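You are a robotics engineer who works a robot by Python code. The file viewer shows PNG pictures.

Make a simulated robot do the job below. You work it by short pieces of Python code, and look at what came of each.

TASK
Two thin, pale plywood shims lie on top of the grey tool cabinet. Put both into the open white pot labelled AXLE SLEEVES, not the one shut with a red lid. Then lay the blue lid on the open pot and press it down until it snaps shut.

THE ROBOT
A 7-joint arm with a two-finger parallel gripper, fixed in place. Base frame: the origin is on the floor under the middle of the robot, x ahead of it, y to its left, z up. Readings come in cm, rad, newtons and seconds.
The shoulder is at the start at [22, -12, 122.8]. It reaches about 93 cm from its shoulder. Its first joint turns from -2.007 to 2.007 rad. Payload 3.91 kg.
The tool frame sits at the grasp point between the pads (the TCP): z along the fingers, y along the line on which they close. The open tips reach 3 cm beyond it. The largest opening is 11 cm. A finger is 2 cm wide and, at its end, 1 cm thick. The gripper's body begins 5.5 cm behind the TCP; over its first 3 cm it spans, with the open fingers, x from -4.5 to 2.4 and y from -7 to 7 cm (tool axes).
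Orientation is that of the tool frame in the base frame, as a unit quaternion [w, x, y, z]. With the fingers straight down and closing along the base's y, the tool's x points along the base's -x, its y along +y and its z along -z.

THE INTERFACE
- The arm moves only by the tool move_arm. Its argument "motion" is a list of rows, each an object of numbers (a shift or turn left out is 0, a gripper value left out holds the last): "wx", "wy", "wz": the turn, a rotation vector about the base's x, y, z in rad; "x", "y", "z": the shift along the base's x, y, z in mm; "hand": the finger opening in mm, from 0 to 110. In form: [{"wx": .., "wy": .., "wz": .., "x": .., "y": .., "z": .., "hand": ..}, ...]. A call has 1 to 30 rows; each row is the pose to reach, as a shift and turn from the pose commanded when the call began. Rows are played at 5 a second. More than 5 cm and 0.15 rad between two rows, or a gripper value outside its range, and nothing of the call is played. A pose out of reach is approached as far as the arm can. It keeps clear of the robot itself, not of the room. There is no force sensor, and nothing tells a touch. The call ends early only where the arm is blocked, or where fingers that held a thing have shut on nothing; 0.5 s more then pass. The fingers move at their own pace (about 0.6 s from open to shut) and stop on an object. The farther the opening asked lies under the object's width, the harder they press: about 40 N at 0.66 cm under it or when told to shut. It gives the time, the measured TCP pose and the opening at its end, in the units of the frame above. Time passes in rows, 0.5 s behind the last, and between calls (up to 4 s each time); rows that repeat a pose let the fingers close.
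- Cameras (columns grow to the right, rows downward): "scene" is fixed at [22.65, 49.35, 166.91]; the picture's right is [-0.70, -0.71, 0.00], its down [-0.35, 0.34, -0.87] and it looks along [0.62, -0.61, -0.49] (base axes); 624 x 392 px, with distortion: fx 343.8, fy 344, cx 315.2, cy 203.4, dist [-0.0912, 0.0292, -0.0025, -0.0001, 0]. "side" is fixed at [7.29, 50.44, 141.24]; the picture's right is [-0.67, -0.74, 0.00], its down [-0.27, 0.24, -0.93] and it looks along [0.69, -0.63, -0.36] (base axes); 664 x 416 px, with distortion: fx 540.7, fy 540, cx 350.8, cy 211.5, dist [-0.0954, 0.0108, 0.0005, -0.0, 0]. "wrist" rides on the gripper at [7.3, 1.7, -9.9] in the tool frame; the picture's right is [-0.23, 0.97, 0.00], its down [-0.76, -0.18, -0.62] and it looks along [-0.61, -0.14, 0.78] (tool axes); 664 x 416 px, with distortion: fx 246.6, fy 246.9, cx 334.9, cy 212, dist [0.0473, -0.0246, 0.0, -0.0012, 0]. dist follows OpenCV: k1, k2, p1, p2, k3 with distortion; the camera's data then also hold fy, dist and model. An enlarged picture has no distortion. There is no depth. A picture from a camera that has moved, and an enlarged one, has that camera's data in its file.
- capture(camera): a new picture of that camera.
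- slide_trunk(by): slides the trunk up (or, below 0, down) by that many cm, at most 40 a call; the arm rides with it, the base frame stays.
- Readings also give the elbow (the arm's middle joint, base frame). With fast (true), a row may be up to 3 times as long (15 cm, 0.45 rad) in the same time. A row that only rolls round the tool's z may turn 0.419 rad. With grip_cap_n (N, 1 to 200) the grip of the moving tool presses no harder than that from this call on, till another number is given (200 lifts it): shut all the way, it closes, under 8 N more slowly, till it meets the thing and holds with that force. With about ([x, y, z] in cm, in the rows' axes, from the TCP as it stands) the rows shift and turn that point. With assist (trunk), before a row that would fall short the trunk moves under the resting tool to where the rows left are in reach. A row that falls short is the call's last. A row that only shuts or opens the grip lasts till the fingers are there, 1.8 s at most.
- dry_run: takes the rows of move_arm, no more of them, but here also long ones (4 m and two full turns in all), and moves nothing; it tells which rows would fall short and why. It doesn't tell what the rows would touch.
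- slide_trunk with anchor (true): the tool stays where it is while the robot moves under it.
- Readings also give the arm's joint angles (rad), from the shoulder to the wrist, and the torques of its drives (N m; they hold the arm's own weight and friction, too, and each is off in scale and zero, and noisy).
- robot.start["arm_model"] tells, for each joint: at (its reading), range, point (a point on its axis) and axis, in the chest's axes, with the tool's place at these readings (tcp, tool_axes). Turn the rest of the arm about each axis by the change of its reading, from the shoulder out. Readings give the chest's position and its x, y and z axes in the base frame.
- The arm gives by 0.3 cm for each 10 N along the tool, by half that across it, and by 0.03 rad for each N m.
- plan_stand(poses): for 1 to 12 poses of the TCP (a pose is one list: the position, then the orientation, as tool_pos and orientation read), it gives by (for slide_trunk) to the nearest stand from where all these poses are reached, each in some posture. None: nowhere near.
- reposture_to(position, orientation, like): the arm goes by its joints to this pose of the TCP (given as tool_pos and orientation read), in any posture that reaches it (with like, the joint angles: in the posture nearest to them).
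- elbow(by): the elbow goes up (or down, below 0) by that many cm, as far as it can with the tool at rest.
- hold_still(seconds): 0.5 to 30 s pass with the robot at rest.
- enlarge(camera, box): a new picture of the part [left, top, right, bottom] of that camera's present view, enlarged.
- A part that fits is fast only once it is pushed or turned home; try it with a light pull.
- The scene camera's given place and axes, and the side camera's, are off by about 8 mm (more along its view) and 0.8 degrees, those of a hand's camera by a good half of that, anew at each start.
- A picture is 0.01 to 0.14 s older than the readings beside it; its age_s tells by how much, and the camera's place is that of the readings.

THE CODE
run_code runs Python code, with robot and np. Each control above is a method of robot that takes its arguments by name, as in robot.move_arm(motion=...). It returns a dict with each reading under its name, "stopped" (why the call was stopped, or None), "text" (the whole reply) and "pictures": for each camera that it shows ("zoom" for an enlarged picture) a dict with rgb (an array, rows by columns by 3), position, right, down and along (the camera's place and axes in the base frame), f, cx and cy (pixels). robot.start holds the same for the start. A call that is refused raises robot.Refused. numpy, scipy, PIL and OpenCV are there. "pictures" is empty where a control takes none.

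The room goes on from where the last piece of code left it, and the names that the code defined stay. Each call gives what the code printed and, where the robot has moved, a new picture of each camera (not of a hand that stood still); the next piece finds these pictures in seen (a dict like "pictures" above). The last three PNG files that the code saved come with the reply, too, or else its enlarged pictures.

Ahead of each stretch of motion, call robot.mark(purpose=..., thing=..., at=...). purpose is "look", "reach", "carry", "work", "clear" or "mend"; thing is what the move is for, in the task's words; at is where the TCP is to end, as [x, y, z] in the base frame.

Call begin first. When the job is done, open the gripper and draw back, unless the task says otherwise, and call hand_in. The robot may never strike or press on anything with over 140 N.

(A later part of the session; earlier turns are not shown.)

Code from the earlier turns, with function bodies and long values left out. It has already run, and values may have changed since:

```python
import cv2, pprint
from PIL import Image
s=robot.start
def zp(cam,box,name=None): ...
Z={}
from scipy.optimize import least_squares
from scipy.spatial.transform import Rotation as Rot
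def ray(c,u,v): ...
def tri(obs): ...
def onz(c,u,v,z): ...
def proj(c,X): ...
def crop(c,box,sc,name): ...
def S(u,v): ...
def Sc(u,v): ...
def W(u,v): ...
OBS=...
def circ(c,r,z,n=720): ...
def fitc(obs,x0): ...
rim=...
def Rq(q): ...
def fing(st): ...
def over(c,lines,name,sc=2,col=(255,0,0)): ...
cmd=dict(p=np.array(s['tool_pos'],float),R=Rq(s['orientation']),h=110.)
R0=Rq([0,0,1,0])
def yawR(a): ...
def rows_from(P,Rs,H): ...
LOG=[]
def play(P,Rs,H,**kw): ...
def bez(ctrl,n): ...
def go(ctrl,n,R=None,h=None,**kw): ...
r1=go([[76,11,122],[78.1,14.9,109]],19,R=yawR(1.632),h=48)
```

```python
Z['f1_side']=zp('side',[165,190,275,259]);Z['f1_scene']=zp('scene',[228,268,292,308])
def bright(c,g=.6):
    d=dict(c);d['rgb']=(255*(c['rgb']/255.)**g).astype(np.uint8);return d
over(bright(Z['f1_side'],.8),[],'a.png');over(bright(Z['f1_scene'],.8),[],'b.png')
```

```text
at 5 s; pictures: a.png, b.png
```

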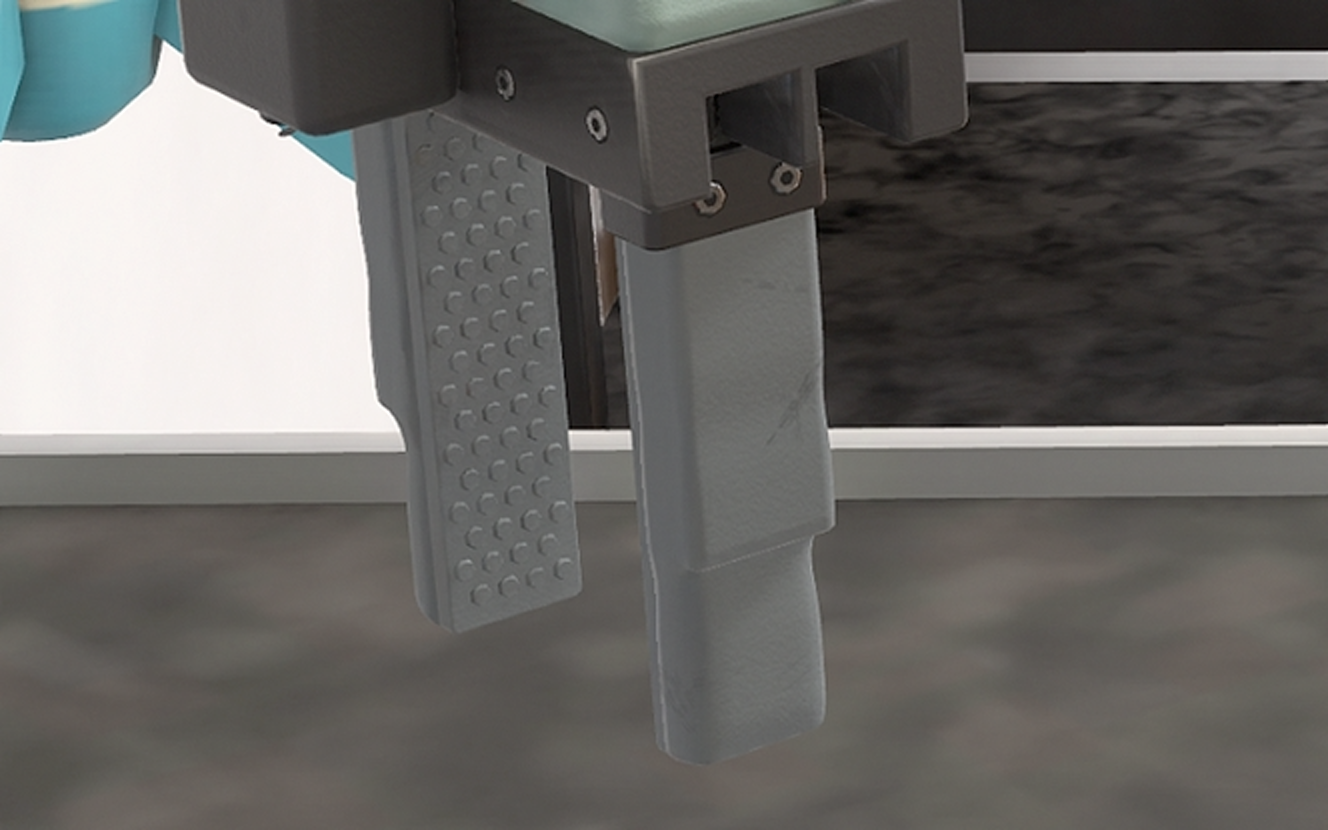

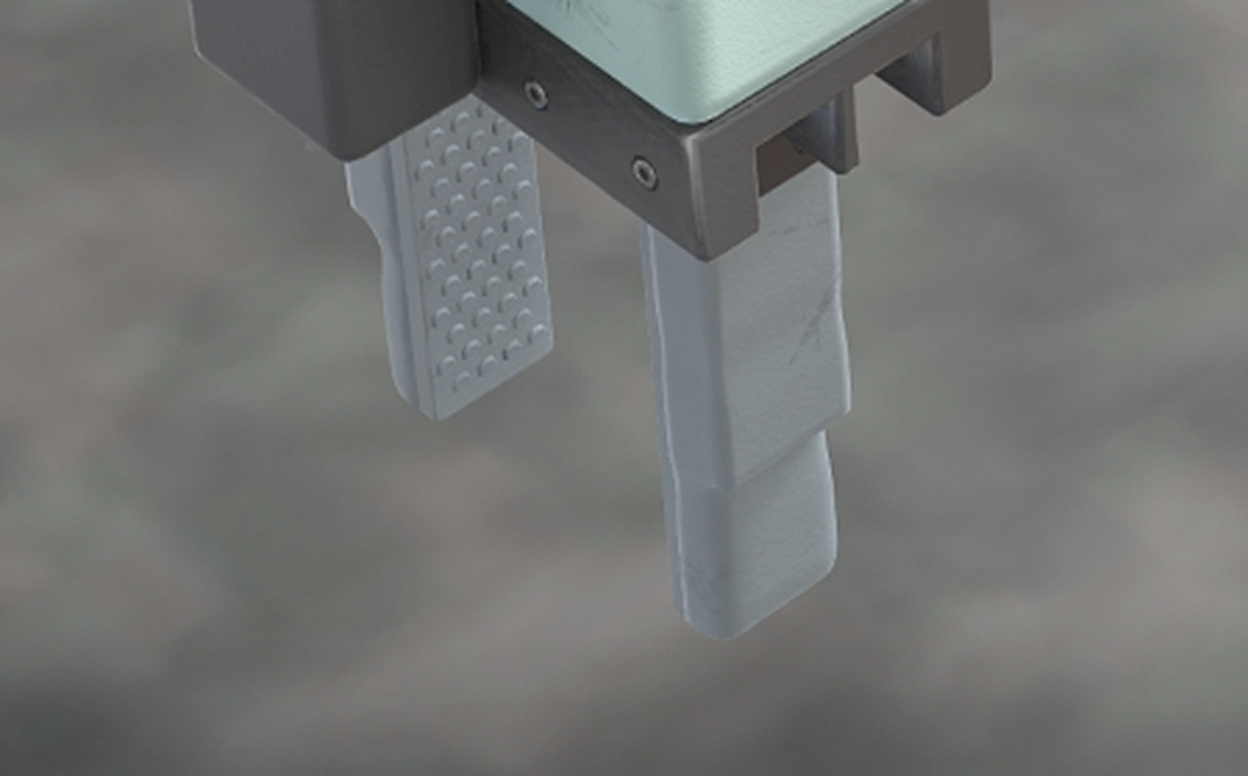

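```python
def h2(u,v): return ((u+.5)/2-.5,(v+.5)/2-.5)
# camera tag and robot state for each picture
TAG={}
for k in Z:
    TAG[k]='side' if 'side' in k else 'scene' if 'scene' in k else 'wrist'
    Z[k]['tag']=TAG[k]
def corr(c,x):
    i={'side':0,'scene':6,'wrist':12}[c['tag']]
    A=np.c_[c['right'],c['down'],c['along']]
    d=dict(c);d['position']=np.array(c['position'])+A@x[i:i+3]
    A=A@Rot.from_rotvec(x[i+3:i+6]).as_matrix()
    d['right'],d['down'],d['along']=A.T
    return d
FO=[('f0_side',s,-1,-1,h2(738,572)),('f0_side',s,-1,1,h2(866,596)),('f0_scene',s,-1,-1,h2(681,377)),('f0_scene',s,-1,1,h2(805,421)),
('f1_side',r1,-1,-1,h2(455,634)),('f1_side',r1,-1,1,h2(582,594)),('f1_scene',r1,-1,-1,h2(440,423)),('f1_scene',r1,-1,1,h2(554,349)),
('f0_wl',s,-1,1,(325,107)),('f0_wl',s,-1,-1,(452,331)),('f0_wr',s,1,1,(184,101)),('f0_wr',s,1,-1,(176,378)),
('f1_w',r1,-1,1,h2(251,288)),('f1_w',r1,-1,-1,h2(342,510)),('f1_w',r1,1,1,h2(968,131))]
PO={k:list(v) for k,v in OBS.items()}
for k,p in dict(t_left=(581,750),t_near=(862,728),t_right=(735,120),t_far=(439,372),b_right=(795,98),b_far=(421,269),b_right0=(793,89)).items(): PO[k].append((Z['sh_w1'],*h2(*p)))
from scipy.ndimage import map_coordinates, gaussian_filter
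def ell_edge(c,pts,w=6,n=90,chan=None,sign=-1):
    # subpixel outer edge (bright inside -> darker outside) near the ellipse through pts
    (cx,cy),(a,b),an=cv2.fitEllipse(np.array(pts,np.float32));an=np.radians(an)
    g=gaussian_filter(c['rgb'].astype(float).mean(2) if chan is None else chan,0.6)
    out=[]
    for t in np.linspace(0,2*np.pi,n,endpoint=False):
        M=np.array([[np.cos(an),-np.sin(an)],[np.sin(an),np.cos(an)]])
        p=np.array([cx,cy])+M@[a/2*np.cos(t),b/2*np.sin(t)];nn=M@[np.cos(t)/a,np.sin(t)/b];nn/=np.linalg.norm(nn)
        ss=np.arange(-w,w,.1);q=p+ss[:,None]*nn
        if q.min()<1 or q[:,0].max()>g.shape[1]-2 or q[:,1].max()>g.shape[0]-2: continue
        d=sign*np.gradient(map_coordinates(g,[q[:,1],q[:,0]],order=3))
        if d.max()>0.8: out.append(q[np.argmax(d)])
    return np.array(out)
RIM=[(c,ell_edge(c,p,4)) for c,p in rim]+[(Z['pot_w1'],ell_edge(Z['pot_w1'],[h2(*p) for p in [(354,620),(515,772),(1059,270),(890,125),(600,243),(800,665),(440,405),(980,480)]],4))]
def rays(c,P):
    d=c['along']+((P[:,0]-c['cx'])/c['f'])[:,None]*c['right']+((P[:,1]-c['cy'])/c['f'])[:,None]*c['down'];return d
def onzs(c,P,z):
    d=rays(c,P);return c['position']+d*((z-c['position'][2])/d[:,2])[:,None]
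def BA():
    names=list(PO)
    x0=np.r_[np.zeros(18),1,0.05,3,60.8,15.4,101.4,3.5,np.concatenate([tri(PO[k])[0] for k in names])]
    def res(x,verb=False):
        r=[x[0:3]/[.5,.5,.9],x[3:6]/.009,x[6:9]/[.5,.5,.9],x[9:12]/.009,x[12:15]/[.3,.3,.5],x[15:18]/.005,[(x[18]-1)/.1,(x[19]-.05)/.1,(x[20]-3)/.04]]
        for k,st,sg,xx,uv in FO:
            X=np.array(st['tool_pos'])+Rq(st['orientation']).apply([xx*x[18],sg*(st['opening']/2+x[19]),x[20]])
            c=corr(Z[k],x);e=(proj(c,X)[0]-uv)/c['f']*((X-c['position'])@c['along'])
            r.append(e/(.02 if c['tag']=='wrist' else .05))
            if verb: print(k,e)
        for i,k in enumerate(names):
            X=x[25+3*i:28+3*i];ee=[]
            for c,u,v in PO[k]:
                p,d=ray(corr(c,x),u,v);e=np.cross(X-p,d);ee.append(np.linalg.norm(e));r.append(e/(.08 if c['tag']=='wrist' else .03))
            if verb: print(k,X,np.array(ee))
        for c,P in RIM:
            e=np.linalg.norm(onzs(corr(c,x),P,x[23])[:,:2]-x[21:23],axis=1)-x[24]
            r.append(e/(.25 if c['tag']=='wrist' else .12))
            if verb: print('rim',len(e),e.mean(),e.std())
        return np.concatenate(r)
    o=least_squares(res,x0,loss='soft_l1',f_scale=2);res(o.x,True)
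    sd=np.sqrt(np.diag(np.linalg.inv(o.jac.T@o.jac)))
    print(o.x[:18].reshape(3,6),o.x[18:21],'pot',o.x[21:25],'sd',sd[21:28]);return o.x
X=BA()
```

```text
f0_side [-0.006 -0.005]
f0_side [ 0.006 -0.002]
f0_scene [-0.004 -0.02 ]
f0_scene [-0.002  0.021]
f1_side [ 0.004 -0.001]
f1_side [ 0.005 -0.013]
f1_scene [-0.027  0.015]
f1_scene [-0.002  0.02 ]
f0_wl [-0.026  0.043]
f0_wl [-0.039  0.003]
f0_wr [-0.021  0.034]
f0_wr [-0.018  0.035]
f1_w [ 0.032 -0.024]
f1_w [ 0.027 -0.047]
f1_w [ 0.124 -0.069]
t_left [79.945 16.002 96.592] [0.003 0.006 0.01  0.02 ]
t_near [77.815 16.204 96.596] [0.009 0.006 0.017 0.018]
t_right [78.004 11.967 96.617] [0.002 0.003 0.003 0.009]
t_far [80.345 13.169 96.61 ] [0.005 0.004 0.009 0.012]
b_right [77.605 11.964 96.311] [0.007 0.007 0.011 0.018]
b_far [80.338 12.557 96.309] [0.002 0.003 0.007 0.013]
b_right0 [77.618 11.987 96.026] [0.004 0.002 0.005 0.038]
b_near0 [77.803 16.193 96.022] [0.009 0.009 0.017]
rim 90 -0.0009562061450075444 0.015740846546907817
rim 90 0.000814428251367917 0.012594717724305265
rim 43 0.010259117381678722 0.019987685759869634
rim 90 -0.003401211937460058 0.01548704345624368
[[-0.115 -0.104 -0.936  0.001  0.002 -0.014]
 [ 0.142  0.198  0.172  0.006 -0.01  -0.015]
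 [ 0.001 -0.166  0.79   0.002 -0.006  0.009]] [0.974 0.186 2.994] pot [ 61.442  14.862 100.768   3.518] sd [0.033 0.029 0.052 0.01  0.054 0.036 0.073]
at 5 s; pictures: none, as the robot has not moved
```

```python
robot.mark(purpose="reach",thing="two plywood shims",at=[78.95,14.5,102.2])
r2=go([[78.95,14.45,106],[78.95,14.45,102.2]],6,h=44)
Z['sh_w2']=zp('wrist',[255,105,425,210]);Z['pot_w2']=zp('wrist',[500,40,664,240]);Z['f2_side']=zp('side',[170,245,280,314]);Z['f2_scene']=zp('scene',[230,290,294,330])
def tag():
    for k in Z: Z[k]['tag']='side' if 'side' in k else 'scene' if 'scene' in k else 'wrist'
tag()
for k,n in (('sh_w2','a'),('f2_side','b'),('f2_scene','c')): over(Z[k],[],n+'.png')
```

```text
time_s: 6.6
tool_pos: [78.98, 14.54, 102.09]
orientation: [0.0, 0.728, -0.685, 0.001]
opening: 4.5
joint angles: [-0.168, 1.042, 0.501, 1.262, -0.529, 0.967, -0.874]
joint torques: [-0.39, -23.55, 3.77, -5.9, -0.07, -0.07, 0.05]
elbow: [55.86, -4.38, 139.26]
joints allow a turn about the tool's z of: [4.712, -2.443]
trunk travel left (down, up): [-80.3, 18.7]
chest position: [22.08, -0.06, 122.85]
chest axes: [[1.0, 0.0, -0.0012], [0.0, 1.0, 0.0002], [0.0012, -0.0002, 1.0]]
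stopped None cmd [ 78.95  14.45 102.2 ] rot err [-0.001 -0.001 -0.   ]
at 7 s; pictures: scene, wrist, side, a.png, b.png, c.png
```

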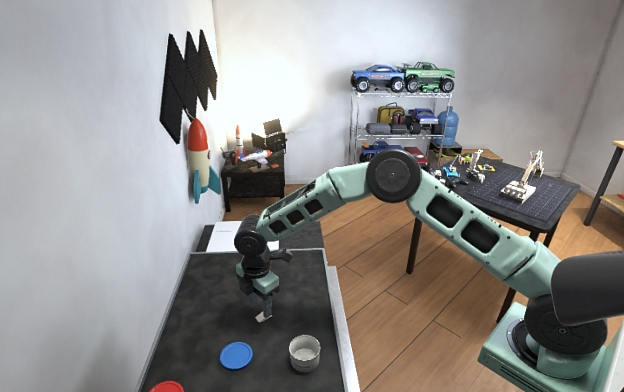

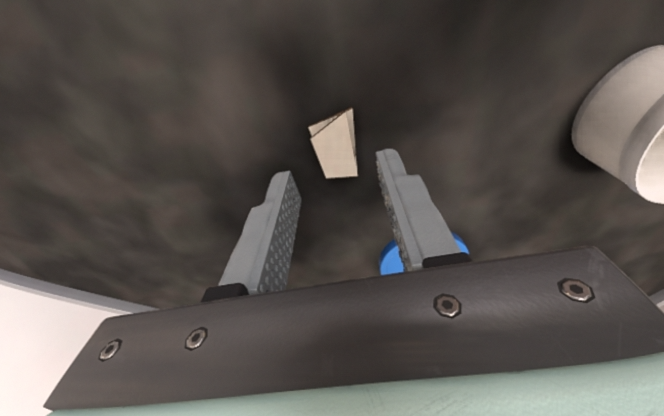

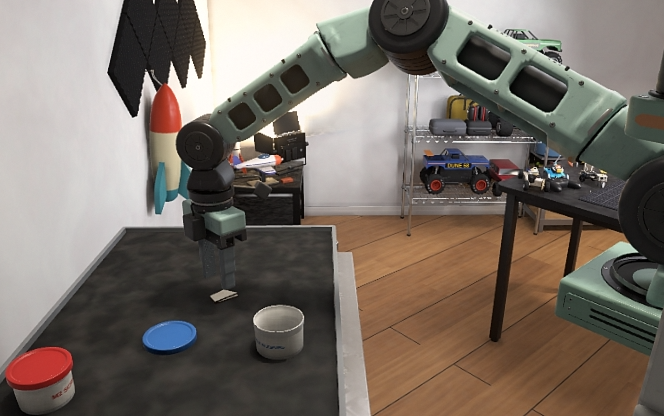

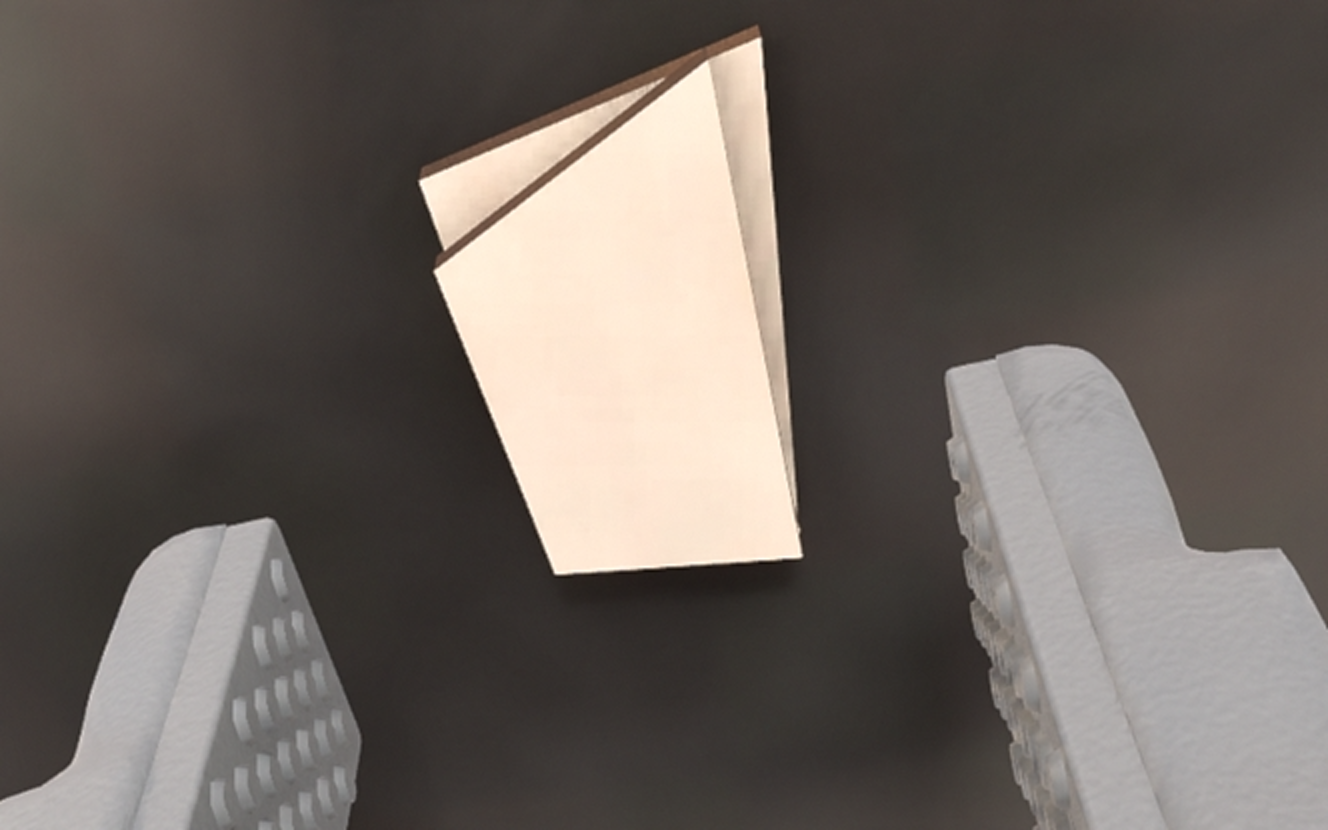

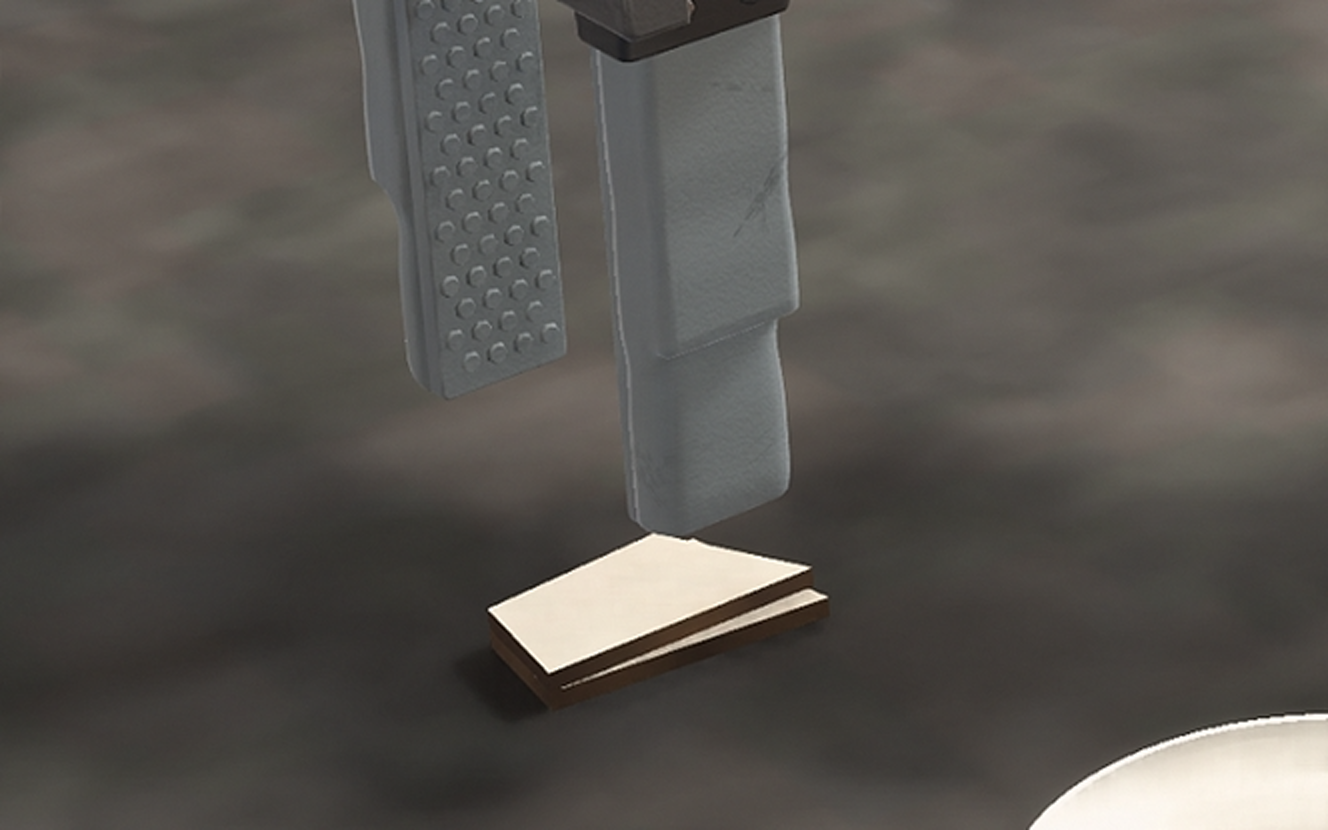

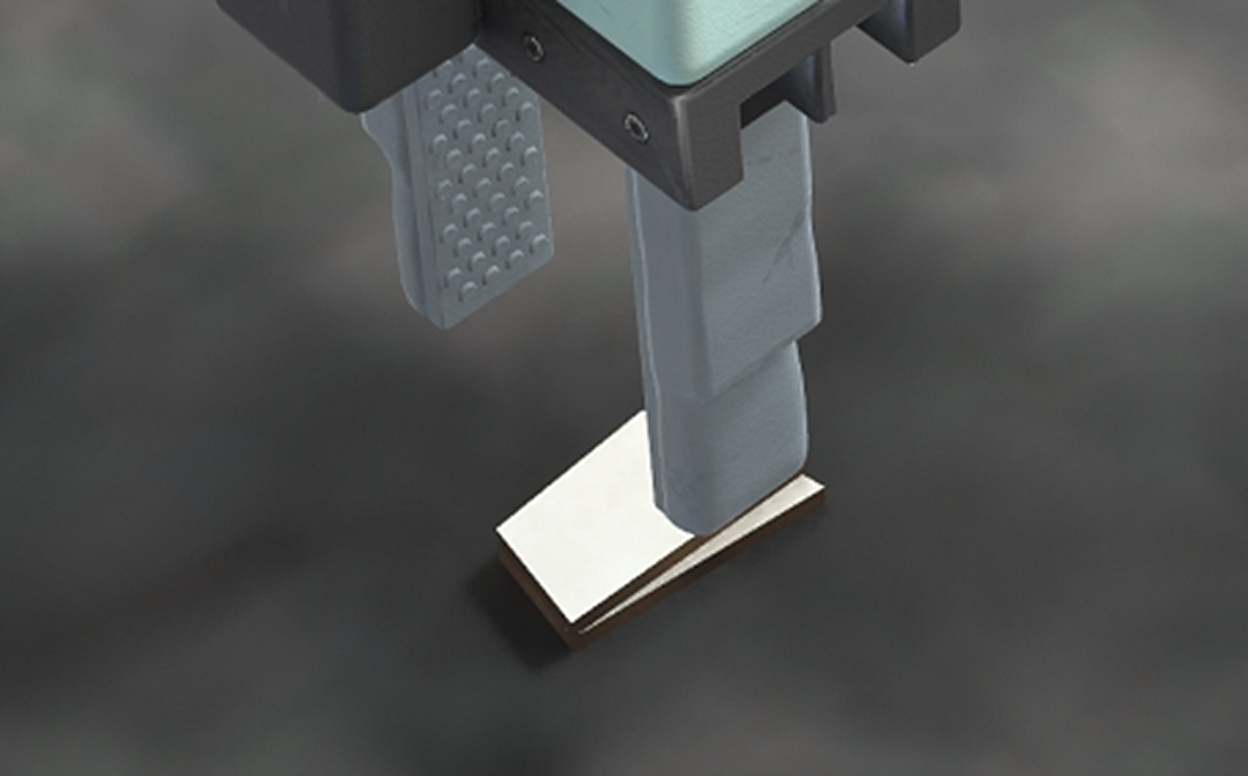

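```python
FO+=[('f2_side',r2,-1,-1,h2(446,401)),('f2_side',r2,-1,1,h2(567,353)),('f2_scene',r2,-1,-1,h2(446,332)),('f2_scene',r2,-1,1,h2(554,255)),
('sh_w2',r2,-1,1,h2(272,516)),('sh_w2',r2,-1,-1,h2(362,738)),('sh_w2',r2,1,1,h2(945,370))]
for k,p in dict(t_left=(555,575),t_near=(802,557),t_right=(708,60),t_far=(434,271),b_right=(761,38),b_far=(419,181),b_right0=(758,24)).items(): PO[k].append((Z['sh_w2'],*h2(*p)))
def BA():
    names=list(PO)
    x0=np.r_[np.zeros(18),1,0.05,3,60.8,15.4,101.4,3.5,np.concatenate([tri(PO[k])[0] for k in names]),0]
    def res(x,verb=False):
        r=[x[0:3]/[.5,.5,.9],x[3:6]/.009,x[6:9]/[.5,.5,.9],x[9:12]/.009,x[12:15]/[.3,.3,.5],x[15:18]/.005,[(x[18]-1)/.1,(x[19]-.05)/.1,(x[20]-3)/.04,x[-1]/.5]]
        for k,st,sg,xx,uv in FO:
            X=np.array(st['tool_pos'])+Rq(st['orientation']).apply([xx*x[18],sg*(st['opening']/2+x[19]+(x[-1] if st['opening']>10.5 else 0)),x[20]])
            c=corr(Z[k],x);e=(proj(c,X)[0]-uv)/c['f']*((X-c['position'])@c['along'])
            r.append(e/(.02 if c['tag']=='wrist' else .05))
            if verb: print(k,e)
        for i,k in enumerate(names):
            X=x[25+3*i:28+3*i];ee=[]
            for c,u,v in PO[k]:
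                p,d=ray(corr(c,x),u,v);e=np.cross(X-p,d);ee.append(np.linalg.norm(e));r.append(e/(.06 if c['tag']=='wrist' else .03))
            if verb: print(k,X,np.array(ee))
        for c,P in RIM:
            e=np.linalg.norm(onzs(corr(c,x),P,x[23])[:,:2]-x[21:23],axis=1)-x[24]
            r.append(e/(.25 if c['tag']=='wrist' else .12))
            if verb: print('rim',len(e),e.mean(),e.std())
        return np.concatenate(r)
    o=least_squares(res,x0,loss='soft_l1',f_scale=2);res(o.x,True)
    sd=np.sqrt(np.diag(np.linalg.inv(o.jac.T@o.jac)))
    print(o.x[:18].reshape(3,6),o.x[18:21],o.x[-1],'pot',o.x[21:25],'sd',sd[21:28]);return o.x
X=BA()
# finger outer profile
c=corr(Z['sh_w2'],X);R=Rq(r2['orientation'])
for uv in [(1125,390),(1186,546),(1281,549),(1327,627),(133,575),(72,765)]:
    p,d=ray(c,*h2(*uv));p=R.inv().apply(p-r2['tool_pos']);d=R.inv().apply(d);q=p+d*(0.97-p[0])/d[0];print(uv,q,abs(q[1])-2.25)
```

```text
f0_side [-0.003 -0.009]
f0_side [-0.004 -0.007]
f0_scene [ 0.003 -0.023]
f0_scene [-0.009  0.016]
f1_side [ 0.024 -0.039]
f1_side [ 0.012 -0.047]
f1_scene [-0.005 -0.001]
f1_scene [0.008 0.008]
f0_wl [-0.01   0.073]
f0_wl [-0.022  0.037]
f0_wr [-0.014  0.058]
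f0_wr [-0.011  0.06 ]
f1_w [ 0.069 -0.001]
f1_w [ 0.064 -0.021]
f1_w [ 0.116 -0.039]
f2_side [0.01  0.021]
f2_side [-0.     0.064]
f2_scene [-0.013 -0.005]
f2_scene [-0.014  0.043]
sh_w2 [-0.019 -0.017]
sh_w2 [-0.035 -0.056]
sh_w2 [-0.013 -0.064]
t_left [79.913 16.006 96.562] [0.005 0.008 0.011 0.045 0.03 ]
t_near [77.783 16.211 96.571] [0.013 0.005 0.014 0.048 0.038]
t_right [77.967 11.974 96.587] [0.001 0.004 0.002 0.031 0.041]
t_far [80.309 13.171 96.575] [0.006 0.004 0.006 0.027 0.023]
b_right [77.564 11.973 96.286] [0.008 0.009 0.009 0.026 0.047]
b_far [80.301 12.561 96.274] [0.002 0.005 0.01  0.034 0.023]
b_right0 [77.58  11.989 95.994] [0.009 0.008 0.005 0.033 0.069]
b_near0 [77.774 16.196 95.991] [0.007 0.008 0.013]
rim 90 0.00017711316341581827 0.016584227745276625
rim 90 0.0020591437065662355 0.012835954590527367
rim 43 -0.005238841610855919 0.019636720929039727
rim 90 -0.006215344419254985 0.01848489255095537
[[-0.235 -0.136 -0.888 -0.     0.004 -0.014]
 [-0.032  0.039  0.278  0.004 -0.008 -0.016]
 [-0.038 -0.19   0.911  0.004 -0.005  0.01 ]] [0.966 0.14  2.993] -0.008296288481590358 pot [ 61.469  14.858 100.724   3.514] sd [0.035 0.029 0.051 0.009 0.035 0.026 0.058]
(1125, 390) [0.97 3.4  2.02] 1.1495703568631956
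(1186, 546) [0.97  3.336 0.117] 1.085647811340745
(1281, 549) [ 0.97   3.786 -0.105] 1.5361116470752698
(1327, 627) [ 0.97   3.804 -0.889] 1.5536782036127699
(133, 575) [ 0.97  -3.321  2.523] 1.0707318134262067
(72, 765) [ 0.97  -3.253  0.276] 1.002733532981745
at 7 s; pictures: none, as the robot has not moved
```

```python
robot.mark(purpose="reach",thing="two plywood shims",at=[78.87,14.6,99.07])
P,u=bez([cmd['p'],[78.87,14.6,100.5],[78.87,14.6,99.07]],6)
Rs=[yawR(1.632+(1.614-1.632)*a) for a in u]
r3=play(list(P)+[P[-1]],Rs+[Rs[-1]],[44]*6+[0],grip_cap_n=20)
Z['sh_w3']=zp('wrist',[255,120,425,225]);Z['f3_side']=zp('side',[170,255,280,324]);Z['f3_scene']=zp('scene',[230,293,294,333]);tag()
for k,n in (('sh_w3','a'),('f3_side','b'),('f3_scene','c')): over(Z[k],[],n+'.png',sc=1)
```

```text
time_s: 9.4
tool_pos: [78.81, 14.58, 98.99]
orientation: [0.0, 0.722, -0.692, 0.0]
opening: 2.4
joint angles: [-0.18, 1.089, 0.476, 1.258, -0.538, 0.918, -0.85]
joint torques: [-1.53, -21.59, 3.78, -4.52, 0.26, 0.18, 0.09]
elbow: [56.49, -4.3, 137.56]
joints allow a turn about the tool's z of: [4.712, -2.443]
trunk travel left (down, up): [-80.3, 18.7]
chest position: [22.08, -0.07, 122.85]
chest axes: [[1.0, 0.0, -0.0012], [0.0, 1.0, 0.0002], [0.0012, -0.0002, 1.0]]
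stopped None cmd [78.87 14.6  99.07] rot err [-0.    -0.    -0.001]
at 9 s; pictures: scene, wrist, side, a.png, b.png, c.png
```

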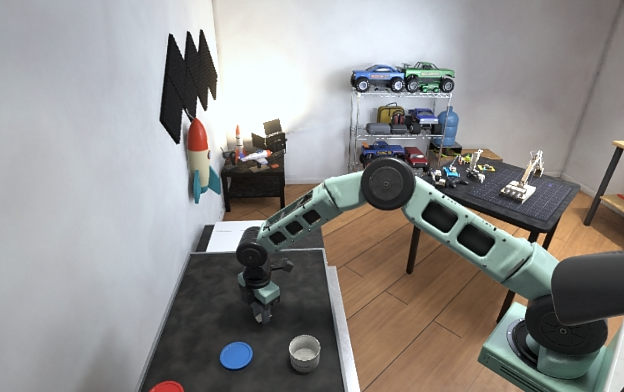

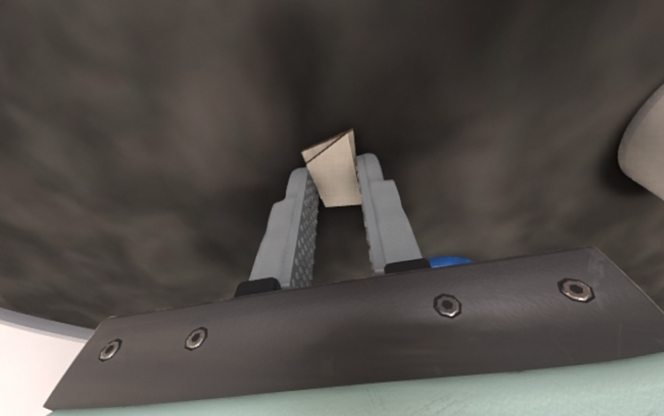

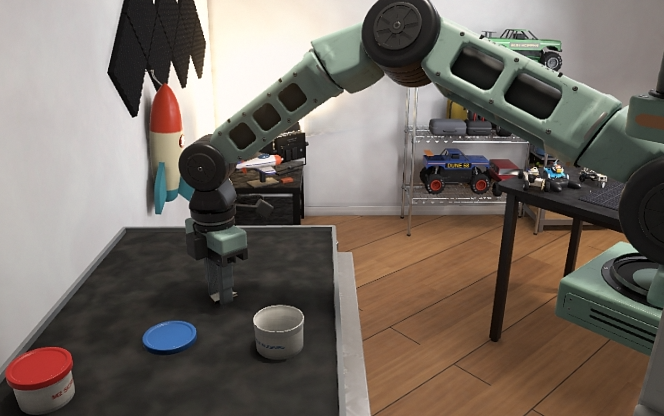

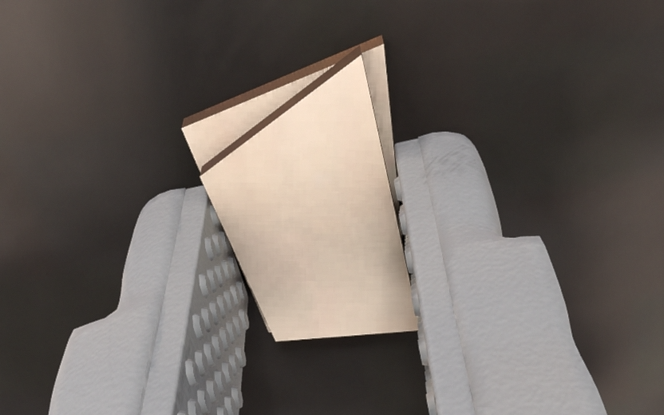

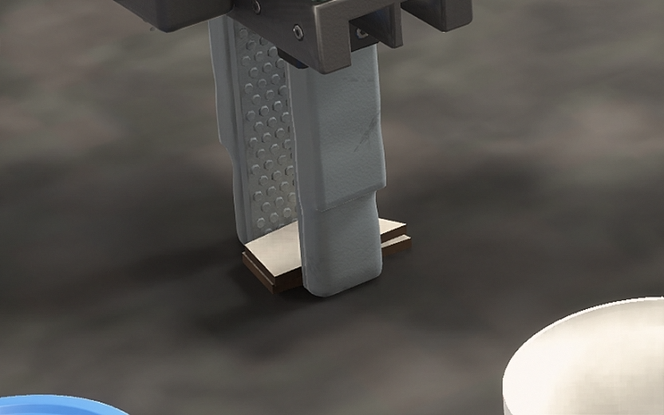

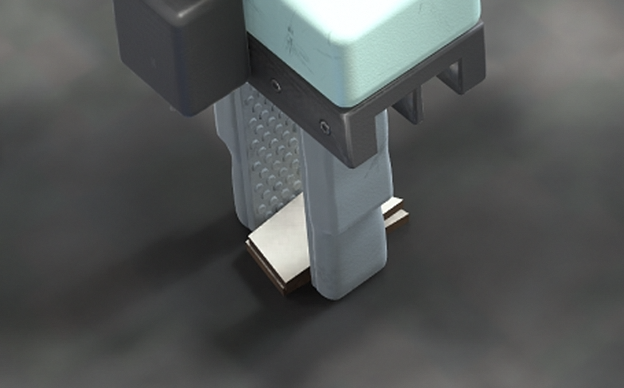

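```python
robot.mark(purpose="carry",thing="two plywood shims",at=[61.47,14.95,105.2])
ctrl=[[78.87,14.6,108.5],[62.5,14.95,110.5],[61.47,14.95,105.2]]
print(bez([cmd['p']]+ctrl,15)[0])
r4=go(ctrl,15)
Z['pot_w4']=zp('wrist',[235,95,440,235]);Z['f4_side']=zp('side',[220,275,340,350]);Z['f4_scene']=zp('scene',[260,315,350,372]);tag()
rimc=circ(X[21:23],X[24],X[23])
for k,n in (('pot_w4','a'),('f4_side','b'),('f4_scene','c')): over(corr(Z[k],X),[rimc]+fing(r4),n+'.png',sc=2)
```

```text
[[ 78.866  14.6    99.324]
 [ 78.806  14.601 100.072]
 [ 78.552  14.607 101.259]
 [ 77.909  14.62  102.748]
 [ 76.735  14.645 104.319]
 [ 75.037  14.681 105.741]
 [ 72.948  14.725 106.868]
 [ 70.646  14.773 107.637]
 [ 68.305  14.821 108.027]
 [ 66.088  14.866 108.038]
 [ 64.16   14.904 107.676]
 [ 62.697  14.932 106.982]
 [ 61.846  14.946 106.125]
 [ 61.53   14.95  105.447]
 [ 61.47   14.95  105.2  ]]
time_s: 12.9
tool_pos: [61.51, 15.03, 105.03]
orientation: [-0.001, 0.722, -0.692, -0.001]
opening: 2.4
joint angles: [-0.209, 0.691, 0.517, 1.913, -0.529, 0.675, -0.562]
joint torques: [-1.07, -16.74, 3.21, -5.18, 0.01, 0.14, -0.04]
elbow: [47.69, -4.69, 150.41]
joints allow a turn about the tool's z of: [4.887, -2.967]
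trunk travel left (down, up): [-80.3, 18.7]
chest position: [22.05, -0.06, 122.84]
chest axes: [[1.0, 0.0, -0.001], [0.0, 1.0, 0.0002], [0.001, -0.0002, 1.0]]
stopped None cmd [ 61.47  14.95 105.2 ] rot err [ 0.003  0.    -0.001]
at 13 s; pictures: scene, wrist, side, a.png, b.png, c.png
```

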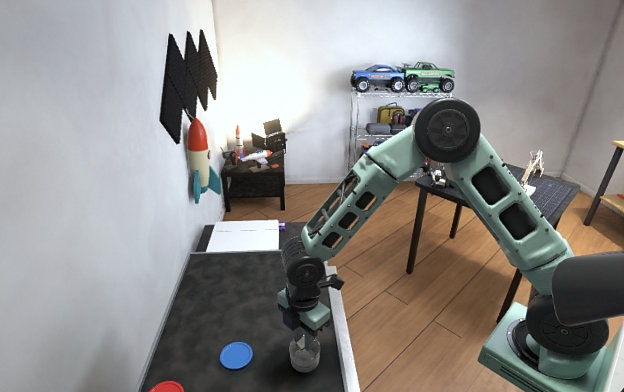

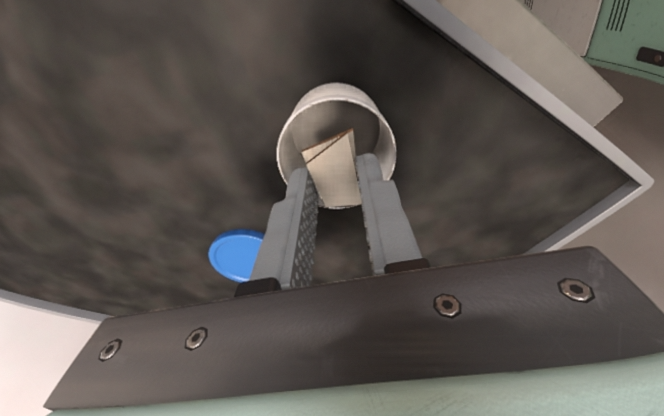

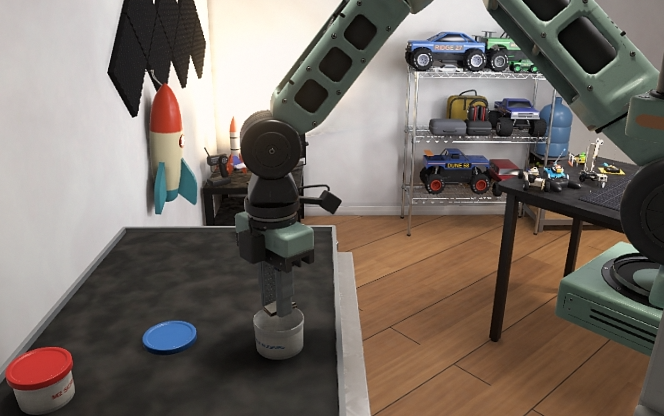

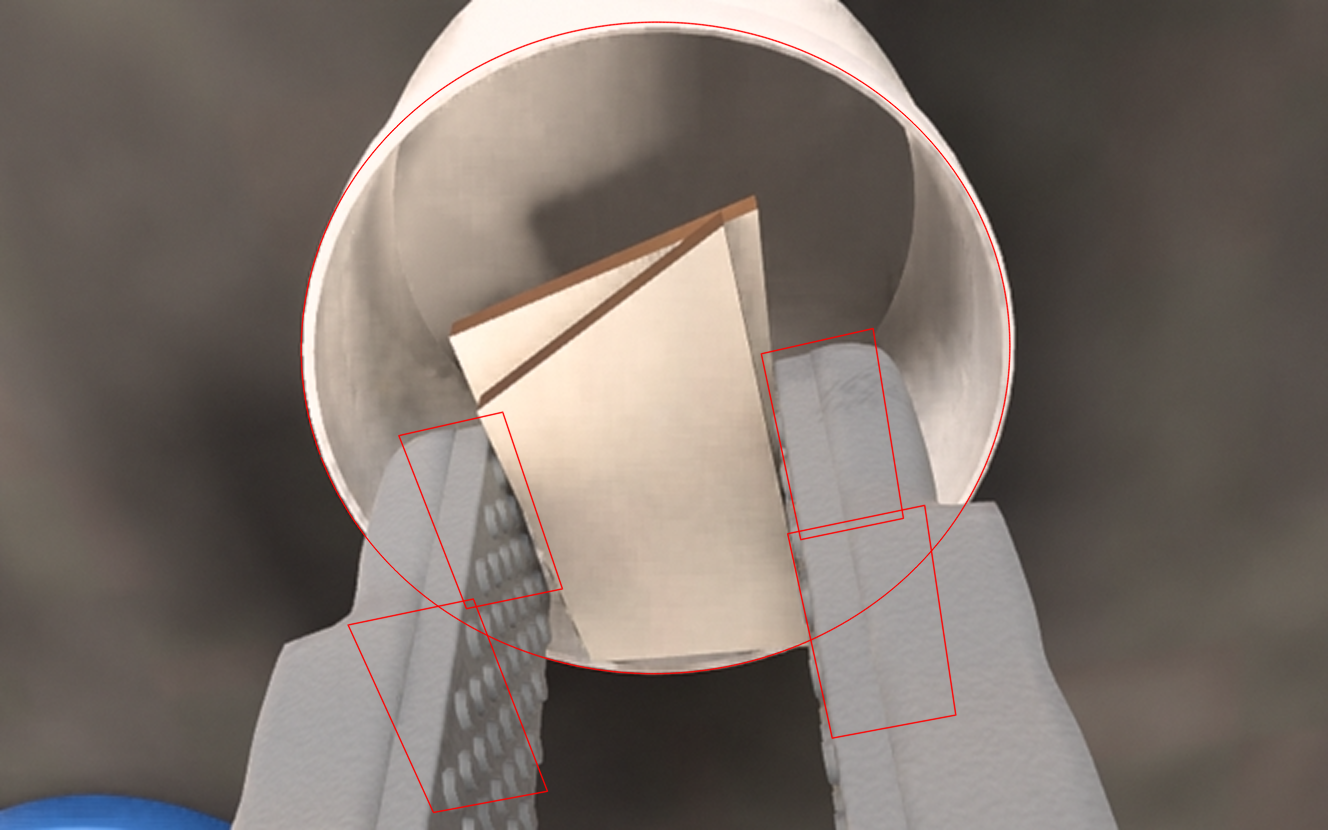

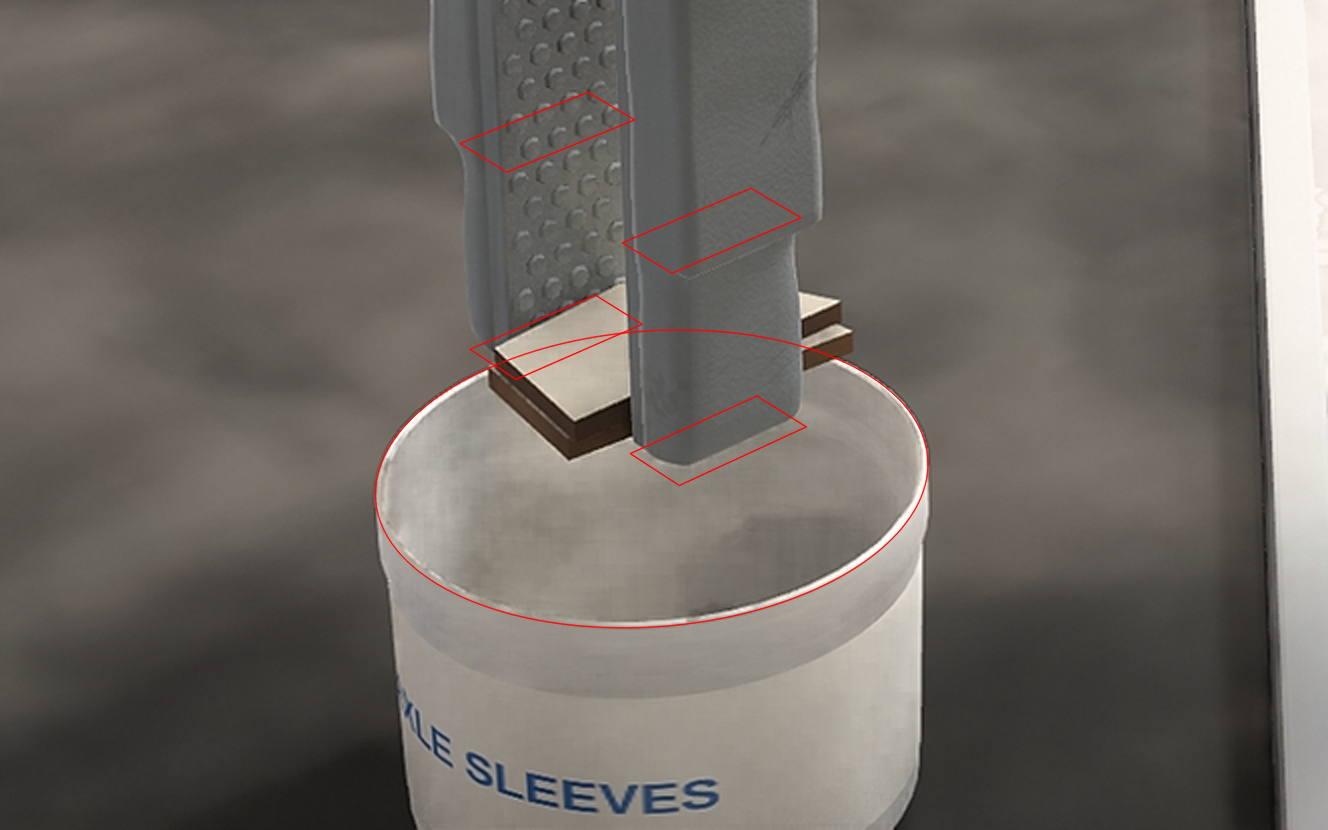

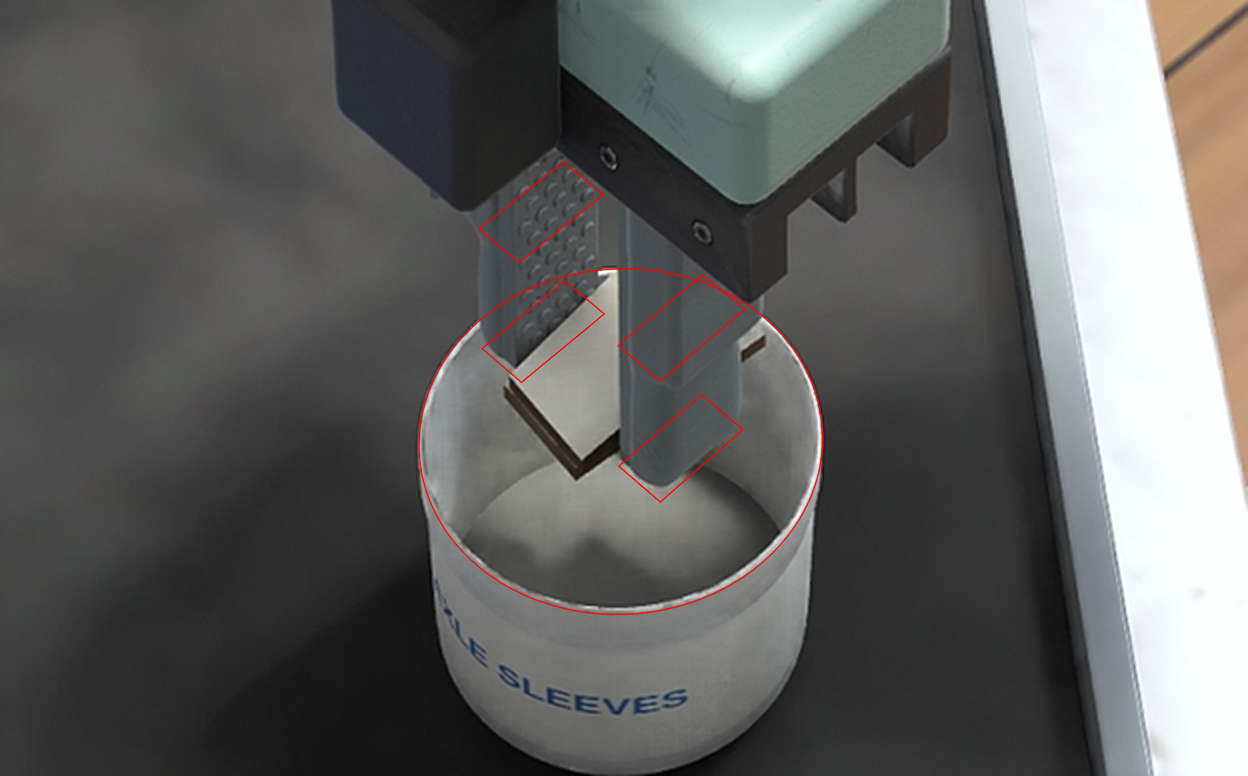

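```python
robot.mark(purpose="carry",thing="two plywood shims",at=[61.45,14.88,99.7])
P,u=bez([cmd['p'],[61.45,14.88,104],[61.45,14.88,99.7]],7)
r5=play(list(P)+[P[-1]],[cmd['R']]*8,[0]*7+[28.5])
Z['pot_w5']=zp('wrist',[225,105,460,285]);Z['f5_side']=zp('side',[220,290,340,365]);Z['f5_scene']=zp('scene',[260,322,350,379]);tag()
for k,n in (('pot_w5','a'),('f5_side','b'),('f5_scene','c')): over(corr(Z[k],X),[rimc],n+'.png',sc=1)
```

```text
time_s: 15.0
tool_pos: [61.52, 14.94, 99.66]
orientation: [0.0, 0.722, -0.691, -0.001]
opening: 2.76
joint angles: [-0.264, 0.794, 0.438, 1.913, -0.595, 0.567, -0.513]
joint torques: [-0.7, -18.52, 3.37, -4.22, -0.01, 0.02, 0.02]
elbow: [50.24, -2.57, 147.05]
joints allow a turn about the tool's z of: [4.887, -2.967]
trunk travel left (down, up): [-80.3, 18.7]
chest position: [22.06, -0.06, 122.84]
chest axes: [[1.0, 0.0, -0.001], [0.0, 1.0, 0.0002], [0.001, -0.0002, 1.0]]
stopped None cmd [61.45 14.88 99.7 ] rot err [0.001 0.001 0.001]
at 15 s; pictures: scene, wrist, side, a.png, b.png, c.png
```

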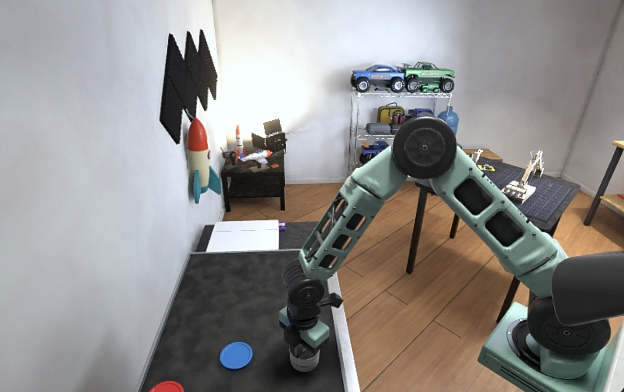

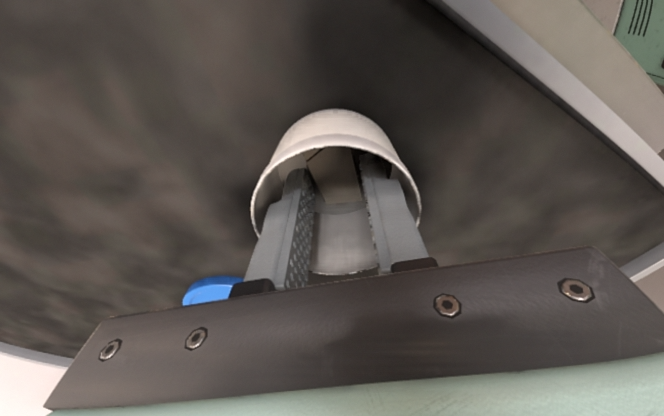

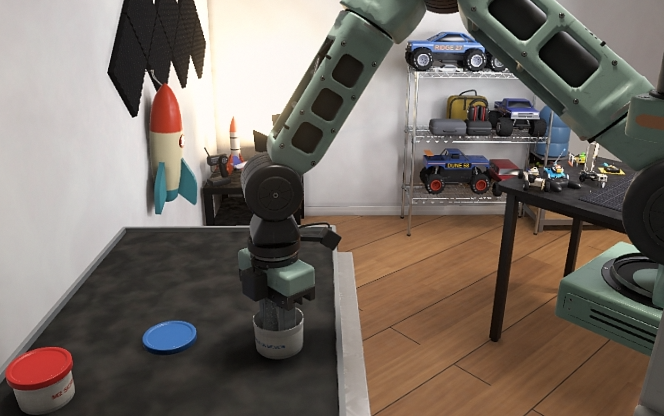

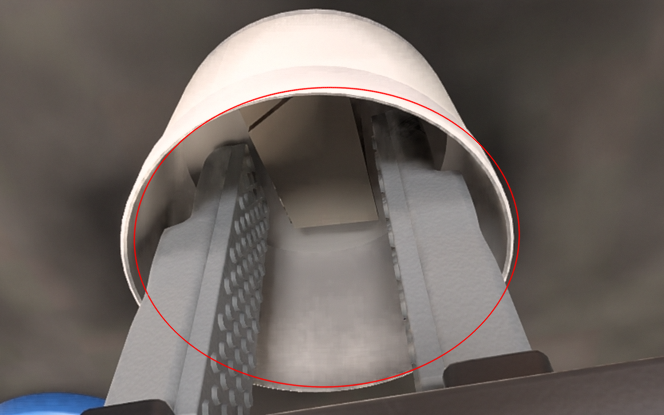

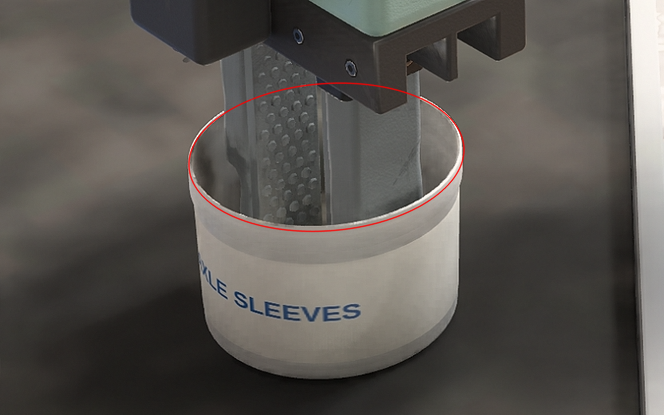

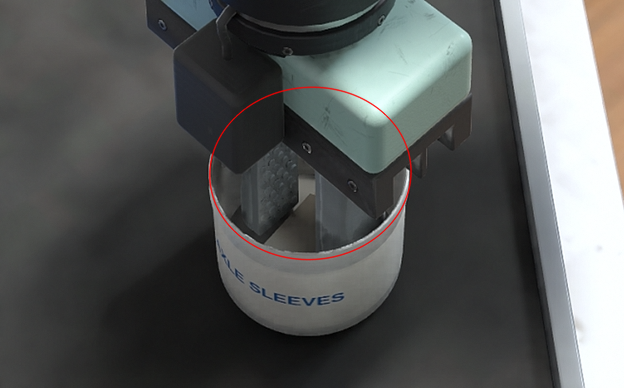

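```python
a=zp('side',[225,290,335,370]);b=zp('scene',[265,325,345,385])
for n,o,name in ((a,Z['pot_side'],'a.png'),(b,Z['pot_scene'],'b.png')):
    g1=o['rgb'].mean(2);g2=n['rgb'].mean(2)
    Image.fromarray(np.dstack([g1,g2,g2]).astype(np.uint8)[30:388,150:500]).resize((1050,1074),Image.BICUBIC).save(name)
# lid silhouettes
def blue(c):
    r=c['rgb'].astype(float);return (r[...,2]-r[...,0])/(r.sum(2)+30)
def sil(c):
    m=(blue(c)>.1).astype(np.uint8);cs,_=cv2.findContours(m,cv2.RETR_EXTERNAL,cv2.CHAIN_APPROX_NONE)
    return max(cs,key=cv2.contourArea)[:,0].astype(float)
TH=np.linspace(0,2*np.pi,36,endpoint=False);D=np.c_[np.cos(TH),np.sin(TH)]
def fitlid(cs,x0):
    Ss=[(sil(c)@D.T).max(0)+.3 for c in cs];cc=[corr(c,X) for c in cs]
    def res(x):
        P=np.r_[circ(x[:2],x[2],x[3]),circ(x[:2],x[2],x[4]-.1),circ(x[:2],x[2]-.1,x[4])]
        return np.concatenate([(proj(c,P)@D.T).max(0)-S_ for c,S_ in zip(cc,Ss)])
    o=least_squares(res,x0);return o.x,o.fun.std()
L,e=fitlid([Z['lid_side'],Z['lid_scene']],[73,26,3.8,96,97]);print(L,e)
```

```text
[73.164 26.229  3.853 95.976 96.826] 0.6276882544886027
at 15 s; pictures: a.png, b.png
```

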